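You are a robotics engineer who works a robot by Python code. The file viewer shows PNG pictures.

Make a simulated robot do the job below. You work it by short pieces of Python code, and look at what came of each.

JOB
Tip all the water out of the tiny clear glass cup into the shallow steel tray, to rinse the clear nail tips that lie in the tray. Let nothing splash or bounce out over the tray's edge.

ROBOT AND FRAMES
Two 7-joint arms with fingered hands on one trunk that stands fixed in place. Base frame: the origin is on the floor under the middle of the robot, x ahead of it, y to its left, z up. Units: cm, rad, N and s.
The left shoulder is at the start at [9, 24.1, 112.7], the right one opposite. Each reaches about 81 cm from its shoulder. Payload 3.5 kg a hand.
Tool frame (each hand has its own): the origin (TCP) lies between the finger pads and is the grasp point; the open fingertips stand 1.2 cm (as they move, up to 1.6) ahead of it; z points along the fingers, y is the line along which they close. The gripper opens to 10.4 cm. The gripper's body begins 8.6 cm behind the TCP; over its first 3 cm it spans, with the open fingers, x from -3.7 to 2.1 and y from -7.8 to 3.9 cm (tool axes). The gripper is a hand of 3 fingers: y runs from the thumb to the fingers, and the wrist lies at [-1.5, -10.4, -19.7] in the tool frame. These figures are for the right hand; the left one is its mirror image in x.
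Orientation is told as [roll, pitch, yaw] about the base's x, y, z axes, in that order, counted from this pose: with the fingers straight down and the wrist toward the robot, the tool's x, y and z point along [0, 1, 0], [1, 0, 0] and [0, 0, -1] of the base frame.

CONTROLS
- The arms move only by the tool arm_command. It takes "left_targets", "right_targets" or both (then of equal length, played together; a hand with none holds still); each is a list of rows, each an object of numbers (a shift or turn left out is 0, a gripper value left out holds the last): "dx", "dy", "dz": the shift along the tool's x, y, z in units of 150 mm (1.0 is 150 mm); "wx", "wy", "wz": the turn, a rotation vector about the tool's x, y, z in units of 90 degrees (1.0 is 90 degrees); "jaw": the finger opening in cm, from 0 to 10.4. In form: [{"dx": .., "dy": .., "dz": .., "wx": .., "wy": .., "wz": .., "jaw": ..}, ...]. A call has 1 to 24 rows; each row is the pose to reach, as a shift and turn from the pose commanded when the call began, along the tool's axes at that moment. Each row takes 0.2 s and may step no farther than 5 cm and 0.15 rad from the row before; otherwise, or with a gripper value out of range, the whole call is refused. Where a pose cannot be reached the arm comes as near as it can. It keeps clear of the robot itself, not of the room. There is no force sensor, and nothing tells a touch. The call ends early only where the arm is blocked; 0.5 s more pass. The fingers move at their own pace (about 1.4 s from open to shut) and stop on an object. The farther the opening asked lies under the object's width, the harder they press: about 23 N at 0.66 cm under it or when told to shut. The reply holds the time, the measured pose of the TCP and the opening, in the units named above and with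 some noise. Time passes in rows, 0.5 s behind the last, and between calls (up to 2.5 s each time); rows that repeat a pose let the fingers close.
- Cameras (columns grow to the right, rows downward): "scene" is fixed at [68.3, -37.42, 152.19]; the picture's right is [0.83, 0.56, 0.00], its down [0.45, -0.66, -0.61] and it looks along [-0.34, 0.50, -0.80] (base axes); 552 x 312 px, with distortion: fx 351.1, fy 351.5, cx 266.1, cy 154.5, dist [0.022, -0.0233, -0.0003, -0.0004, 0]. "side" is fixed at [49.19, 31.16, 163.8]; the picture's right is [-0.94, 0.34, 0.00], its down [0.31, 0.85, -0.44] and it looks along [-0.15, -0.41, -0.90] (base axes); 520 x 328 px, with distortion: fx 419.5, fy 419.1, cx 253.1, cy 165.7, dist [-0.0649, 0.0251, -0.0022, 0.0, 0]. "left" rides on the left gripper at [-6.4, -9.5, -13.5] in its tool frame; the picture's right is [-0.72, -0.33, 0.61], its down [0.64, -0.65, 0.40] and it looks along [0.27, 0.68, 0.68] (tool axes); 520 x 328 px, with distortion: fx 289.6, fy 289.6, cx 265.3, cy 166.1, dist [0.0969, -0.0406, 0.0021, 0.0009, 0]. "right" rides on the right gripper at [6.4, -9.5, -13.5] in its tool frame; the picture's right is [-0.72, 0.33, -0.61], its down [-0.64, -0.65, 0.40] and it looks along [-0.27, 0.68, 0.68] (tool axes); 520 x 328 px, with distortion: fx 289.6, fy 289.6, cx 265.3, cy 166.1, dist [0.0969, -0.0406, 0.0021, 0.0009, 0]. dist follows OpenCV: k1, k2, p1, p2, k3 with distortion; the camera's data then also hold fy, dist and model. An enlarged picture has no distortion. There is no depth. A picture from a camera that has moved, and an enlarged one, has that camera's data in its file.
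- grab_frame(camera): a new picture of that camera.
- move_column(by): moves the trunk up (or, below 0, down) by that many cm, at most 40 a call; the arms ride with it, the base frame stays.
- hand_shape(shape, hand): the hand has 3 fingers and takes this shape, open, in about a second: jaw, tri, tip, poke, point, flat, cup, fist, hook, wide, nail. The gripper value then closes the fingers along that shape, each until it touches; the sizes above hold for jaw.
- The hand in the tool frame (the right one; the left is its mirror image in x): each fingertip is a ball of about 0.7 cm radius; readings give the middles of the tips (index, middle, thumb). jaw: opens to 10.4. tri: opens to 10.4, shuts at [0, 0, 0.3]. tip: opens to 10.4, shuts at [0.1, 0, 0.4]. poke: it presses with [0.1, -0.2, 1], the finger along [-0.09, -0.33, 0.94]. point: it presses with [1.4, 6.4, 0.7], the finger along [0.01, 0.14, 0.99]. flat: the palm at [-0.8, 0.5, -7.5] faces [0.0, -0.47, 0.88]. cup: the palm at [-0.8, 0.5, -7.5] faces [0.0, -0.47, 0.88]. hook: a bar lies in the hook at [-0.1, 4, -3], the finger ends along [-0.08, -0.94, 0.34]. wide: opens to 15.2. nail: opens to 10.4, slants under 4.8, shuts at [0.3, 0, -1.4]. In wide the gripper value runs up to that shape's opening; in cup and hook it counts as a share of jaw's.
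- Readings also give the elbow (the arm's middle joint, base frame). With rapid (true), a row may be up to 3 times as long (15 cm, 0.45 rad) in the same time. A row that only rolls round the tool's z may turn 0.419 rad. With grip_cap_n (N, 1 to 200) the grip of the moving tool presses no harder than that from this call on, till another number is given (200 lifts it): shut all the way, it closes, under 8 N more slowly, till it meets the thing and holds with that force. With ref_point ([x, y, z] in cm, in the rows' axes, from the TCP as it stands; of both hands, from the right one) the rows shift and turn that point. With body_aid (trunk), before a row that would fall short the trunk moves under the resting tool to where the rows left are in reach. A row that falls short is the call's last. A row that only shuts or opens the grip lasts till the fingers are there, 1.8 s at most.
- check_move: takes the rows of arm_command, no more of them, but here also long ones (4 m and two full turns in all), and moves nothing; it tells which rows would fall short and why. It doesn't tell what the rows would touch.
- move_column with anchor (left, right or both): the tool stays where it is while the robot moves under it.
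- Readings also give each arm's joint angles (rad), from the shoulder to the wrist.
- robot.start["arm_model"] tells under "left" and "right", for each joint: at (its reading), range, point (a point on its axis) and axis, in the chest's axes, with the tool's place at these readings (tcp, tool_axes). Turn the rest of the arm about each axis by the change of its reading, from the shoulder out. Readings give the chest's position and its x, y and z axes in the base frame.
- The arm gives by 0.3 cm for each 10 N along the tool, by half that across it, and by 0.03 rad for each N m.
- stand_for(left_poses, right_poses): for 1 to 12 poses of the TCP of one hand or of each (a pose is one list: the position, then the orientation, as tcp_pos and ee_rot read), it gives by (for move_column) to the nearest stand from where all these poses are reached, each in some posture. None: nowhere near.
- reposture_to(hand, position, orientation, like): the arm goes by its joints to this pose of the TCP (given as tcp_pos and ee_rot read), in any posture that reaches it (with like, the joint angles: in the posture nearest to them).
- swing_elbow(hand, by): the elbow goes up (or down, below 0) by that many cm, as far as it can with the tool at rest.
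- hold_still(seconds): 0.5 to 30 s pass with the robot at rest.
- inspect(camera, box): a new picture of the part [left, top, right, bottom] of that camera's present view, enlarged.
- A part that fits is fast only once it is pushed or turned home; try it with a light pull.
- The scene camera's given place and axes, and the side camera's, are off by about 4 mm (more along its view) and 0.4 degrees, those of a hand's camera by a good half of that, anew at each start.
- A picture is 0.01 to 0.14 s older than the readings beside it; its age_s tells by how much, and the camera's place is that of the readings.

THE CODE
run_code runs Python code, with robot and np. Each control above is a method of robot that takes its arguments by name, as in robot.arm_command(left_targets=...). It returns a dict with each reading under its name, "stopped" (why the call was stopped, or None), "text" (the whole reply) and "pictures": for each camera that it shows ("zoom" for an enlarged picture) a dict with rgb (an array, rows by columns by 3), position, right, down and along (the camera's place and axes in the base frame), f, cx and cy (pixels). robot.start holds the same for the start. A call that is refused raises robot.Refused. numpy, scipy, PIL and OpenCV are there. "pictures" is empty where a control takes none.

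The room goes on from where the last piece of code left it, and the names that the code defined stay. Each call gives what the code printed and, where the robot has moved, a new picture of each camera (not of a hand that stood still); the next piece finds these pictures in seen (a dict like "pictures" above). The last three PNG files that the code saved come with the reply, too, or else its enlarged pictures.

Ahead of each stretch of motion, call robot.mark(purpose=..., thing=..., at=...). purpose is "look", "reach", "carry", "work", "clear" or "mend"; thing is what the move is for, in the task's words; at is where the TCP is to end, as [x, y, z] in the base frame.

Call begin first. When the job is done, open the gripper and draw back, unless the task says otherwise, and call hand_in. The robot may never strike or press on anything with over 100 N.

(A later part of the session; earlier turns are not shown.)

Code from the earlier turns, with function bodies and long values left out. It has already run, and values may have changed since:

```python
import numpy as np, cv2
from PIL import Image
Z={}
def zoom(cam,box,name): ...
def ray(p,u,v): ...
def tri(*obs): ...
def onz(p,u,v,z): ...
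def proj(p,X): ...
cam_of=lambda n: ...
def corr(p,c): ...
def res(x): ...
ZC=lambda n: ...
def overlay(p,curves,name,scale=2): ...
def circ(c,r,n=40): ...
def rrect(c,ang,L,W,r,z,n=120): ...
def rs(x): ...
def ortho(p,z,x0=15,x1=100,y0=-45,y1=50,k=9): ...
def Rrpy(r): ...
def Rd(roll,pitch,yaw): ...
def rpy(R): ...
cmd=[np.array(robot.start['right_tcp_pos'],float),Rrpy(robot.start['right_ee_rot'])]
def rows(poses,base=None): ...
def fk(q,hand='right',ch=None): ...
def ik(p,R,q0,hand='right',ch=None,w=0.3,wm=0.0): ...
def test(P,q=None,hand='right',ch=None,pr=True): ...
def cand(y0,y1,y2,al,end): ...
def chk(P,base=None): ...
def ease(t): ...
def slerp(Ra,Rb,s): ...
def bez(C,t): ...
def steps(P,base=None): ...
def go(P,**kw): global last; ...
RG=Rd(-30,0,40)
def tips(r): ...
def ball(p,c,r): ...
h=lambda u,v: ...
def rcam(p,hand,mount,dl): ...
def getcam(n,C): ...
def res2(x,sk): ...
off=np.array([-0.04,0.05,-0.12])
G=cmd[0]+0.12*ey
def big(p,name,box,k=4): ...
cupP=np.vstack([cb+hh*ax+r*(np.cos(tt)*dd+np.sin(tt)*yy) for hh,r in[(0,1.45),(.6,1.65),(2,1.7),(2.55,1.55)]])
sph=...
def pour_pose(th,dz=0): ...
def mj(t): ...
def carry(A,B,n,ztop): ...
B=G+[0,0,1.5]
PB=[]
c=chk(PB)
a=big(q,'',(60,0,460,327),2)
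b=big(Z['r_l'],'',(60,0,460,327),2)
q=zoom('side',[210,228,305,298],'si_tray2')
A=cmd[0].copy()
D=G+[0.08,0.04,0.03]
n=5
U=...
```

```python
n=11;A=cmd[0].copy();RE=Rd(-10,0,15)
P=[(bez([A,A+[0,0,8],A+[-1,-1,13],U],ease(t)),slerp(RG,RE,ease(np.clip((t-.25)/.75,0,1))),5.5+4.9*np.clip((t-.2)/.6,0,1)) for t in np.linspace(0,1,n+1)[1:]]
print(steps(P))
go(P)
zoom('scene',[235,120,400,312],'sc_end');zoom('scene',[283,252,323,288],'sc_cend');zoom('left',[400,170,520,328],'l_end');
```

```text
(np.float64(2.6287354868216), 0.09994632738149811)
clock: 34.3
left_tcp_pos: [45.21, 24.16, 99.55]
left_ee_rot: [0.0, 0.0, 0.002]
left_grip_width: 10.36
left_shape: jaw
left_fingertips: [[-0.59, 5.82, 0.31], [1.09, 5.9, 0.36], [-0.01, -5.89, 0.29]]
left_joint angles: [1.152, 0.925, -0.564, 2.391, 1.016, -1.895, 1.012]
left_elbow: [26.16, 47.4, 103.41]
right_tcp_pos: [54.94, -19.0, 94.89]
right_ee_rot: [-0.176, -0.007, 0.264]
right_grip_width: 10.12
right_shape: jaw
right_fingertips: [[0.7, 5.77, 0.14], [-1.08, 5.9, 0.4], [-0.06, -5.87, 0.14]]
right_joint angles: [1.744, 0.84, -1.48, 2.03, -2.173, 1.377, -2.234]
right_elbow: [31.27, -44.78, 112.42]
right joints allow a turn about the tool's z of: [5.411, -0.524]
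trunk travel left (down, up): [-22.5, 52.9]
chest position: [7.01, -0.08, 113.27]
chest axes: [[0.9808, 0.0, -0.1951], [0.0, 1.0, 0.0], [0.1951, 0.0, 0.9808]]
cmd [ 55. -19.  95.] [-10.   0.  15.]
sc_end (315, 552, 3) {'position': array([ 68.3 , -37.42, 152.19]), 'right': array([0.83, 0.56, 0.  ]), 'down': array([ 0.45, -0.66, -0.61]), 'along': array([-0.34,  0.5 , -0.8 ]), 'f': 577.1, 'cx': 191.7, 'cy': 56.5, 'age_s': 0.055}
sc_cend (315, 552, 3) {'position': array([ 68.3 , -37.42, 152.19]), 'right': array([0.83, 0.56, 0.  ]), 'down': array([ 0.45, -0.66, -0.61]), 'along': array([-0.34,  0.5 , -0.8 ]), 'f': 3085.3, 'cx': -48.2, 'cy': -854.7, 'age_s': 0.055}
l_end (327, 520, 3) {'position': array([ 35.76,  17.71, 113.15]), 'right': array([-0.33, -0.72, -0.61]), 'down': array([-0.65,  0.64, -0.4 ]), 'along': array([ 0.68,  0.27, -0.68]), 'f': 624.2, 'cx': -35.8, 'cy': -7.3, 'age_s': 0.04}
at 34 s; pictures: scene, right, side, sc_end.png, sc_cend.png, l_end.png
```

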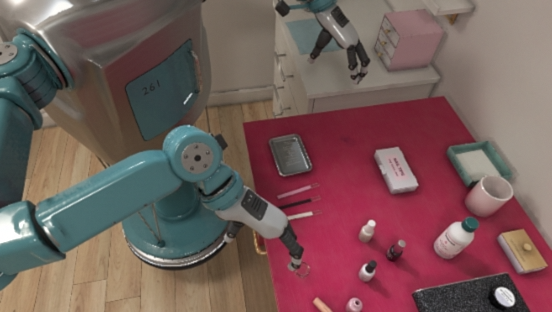

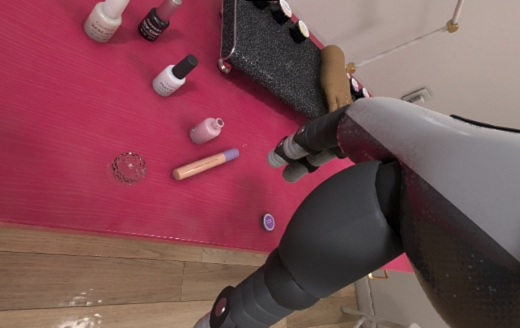

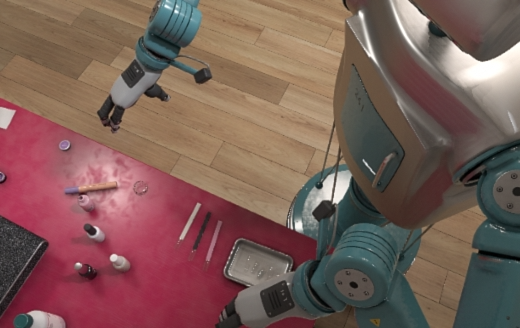

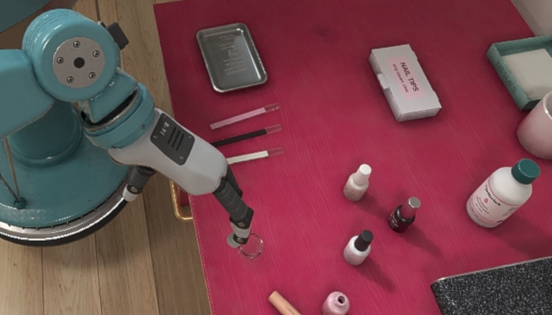

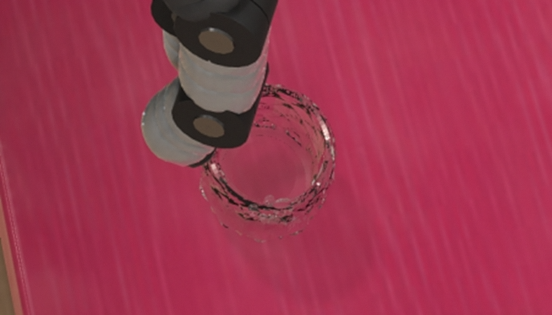

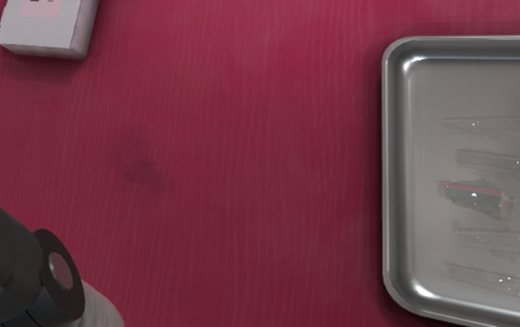

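```python
a=Z['si_big'];b=zoom('side',[40,120,240,290],'si_big2')
c=zoom('right',[100,143,160,193],'r_cend')
Image.fromarray(np.hstack([a['rgb'],b['rgb']])).save('e1.png')
d=zoom('scene',[265,175,335,230],'sc_st2');e=zoom('scene',[250,125,330,185],'sc_tray3')
Image.fromarray(np.vstack([np.hstack([Z['sc_tray']['rgb'],e['rgb']]),np.hstack([Z['sc_st']['rgb'],d['rgb']])])).save('e2.png')
Image.fromarray(np.hstack([a['rgb'],b['rgb']])).save('e3.png')
Image.fromarray(big(c,'',(0,0,520,327),2)).save('e4.png')
```

```text
si_big2 (327, 520, 3) {'position': array([ 49.19,  31.16, 163.8 ]), 'right': array([-0.94,  0.34,  0.  ]), 'down': array([ 0.31,  0.85, -0.44]), 'along': array([-0.15, -0.41, -0.9 ]), 'f': 790.6, 'cx': 477.5, 'cy': 87.0, 'age_s': 0.081}
r_cend (327, 520, 3) {'position': array([ 43.38, -13.02, 107.04]), 'right': array([ 0.47, -0.5 ,  0.73]), 'down': array([-0.44, -0.85, -0.29]), 'along': array([ 0.77, -0.19, -0.62]), 'f': 1918.8, 'cx': 1139.1, 'cy': 151.7, 'age_s': 0.041}
sc_st2 (315, 552, 3) {'position': array([ 68.3 , -37.42, 152.19]), 'right': array([0.83, 0.56, 0.  ]), 'down': array([ 0.45, -0.66, -0.61]), 'along': array([-0.34,  0.5 , -0.8 ]), 'f': 2013.0, 'cx': 81.5, 'cy': -117.6, 'age_s': 0.055}
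sc_tray3 (315, 552, 3) {'position': array([ 68.3 , -37.42, 152.19]), 'right': array([0.83, 0.56, 0.  ]), 'down': array([ 0.45, -0.66, -0.61]), 'along': array([-0.34,  0.5 , -0.8 ]), 'f': 1844.3, 'cx': 150.5, 'cy': 154.5, 'age_s': 0.055}
at 34 s; pictures: e2.png, e3.png, e4.png
```

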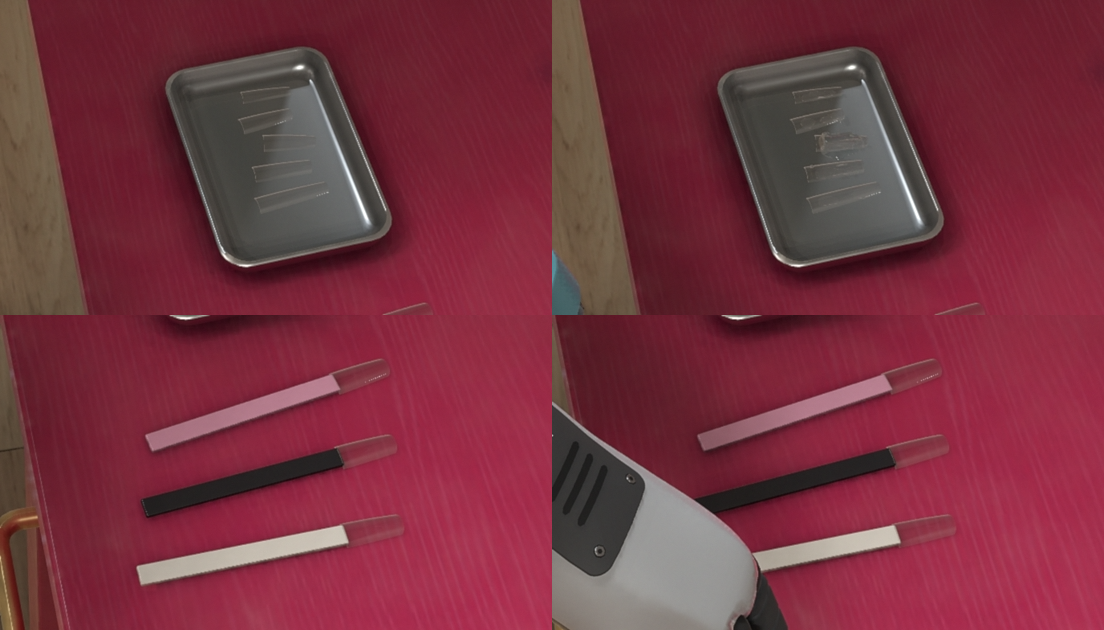

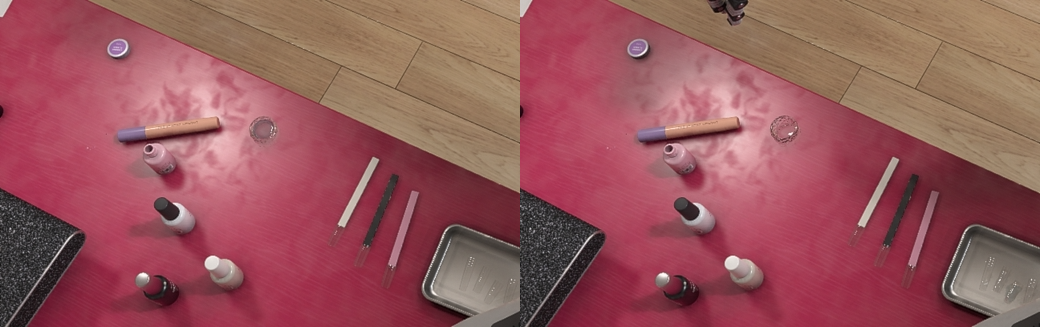

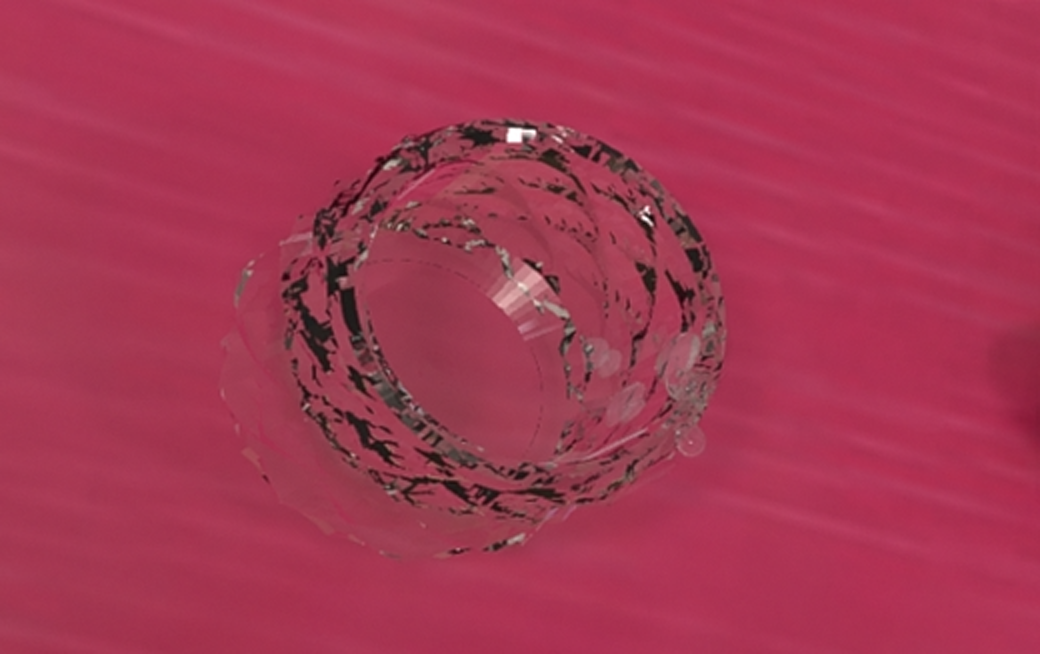

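Request:
hand_in()

```text
Handed in.
```

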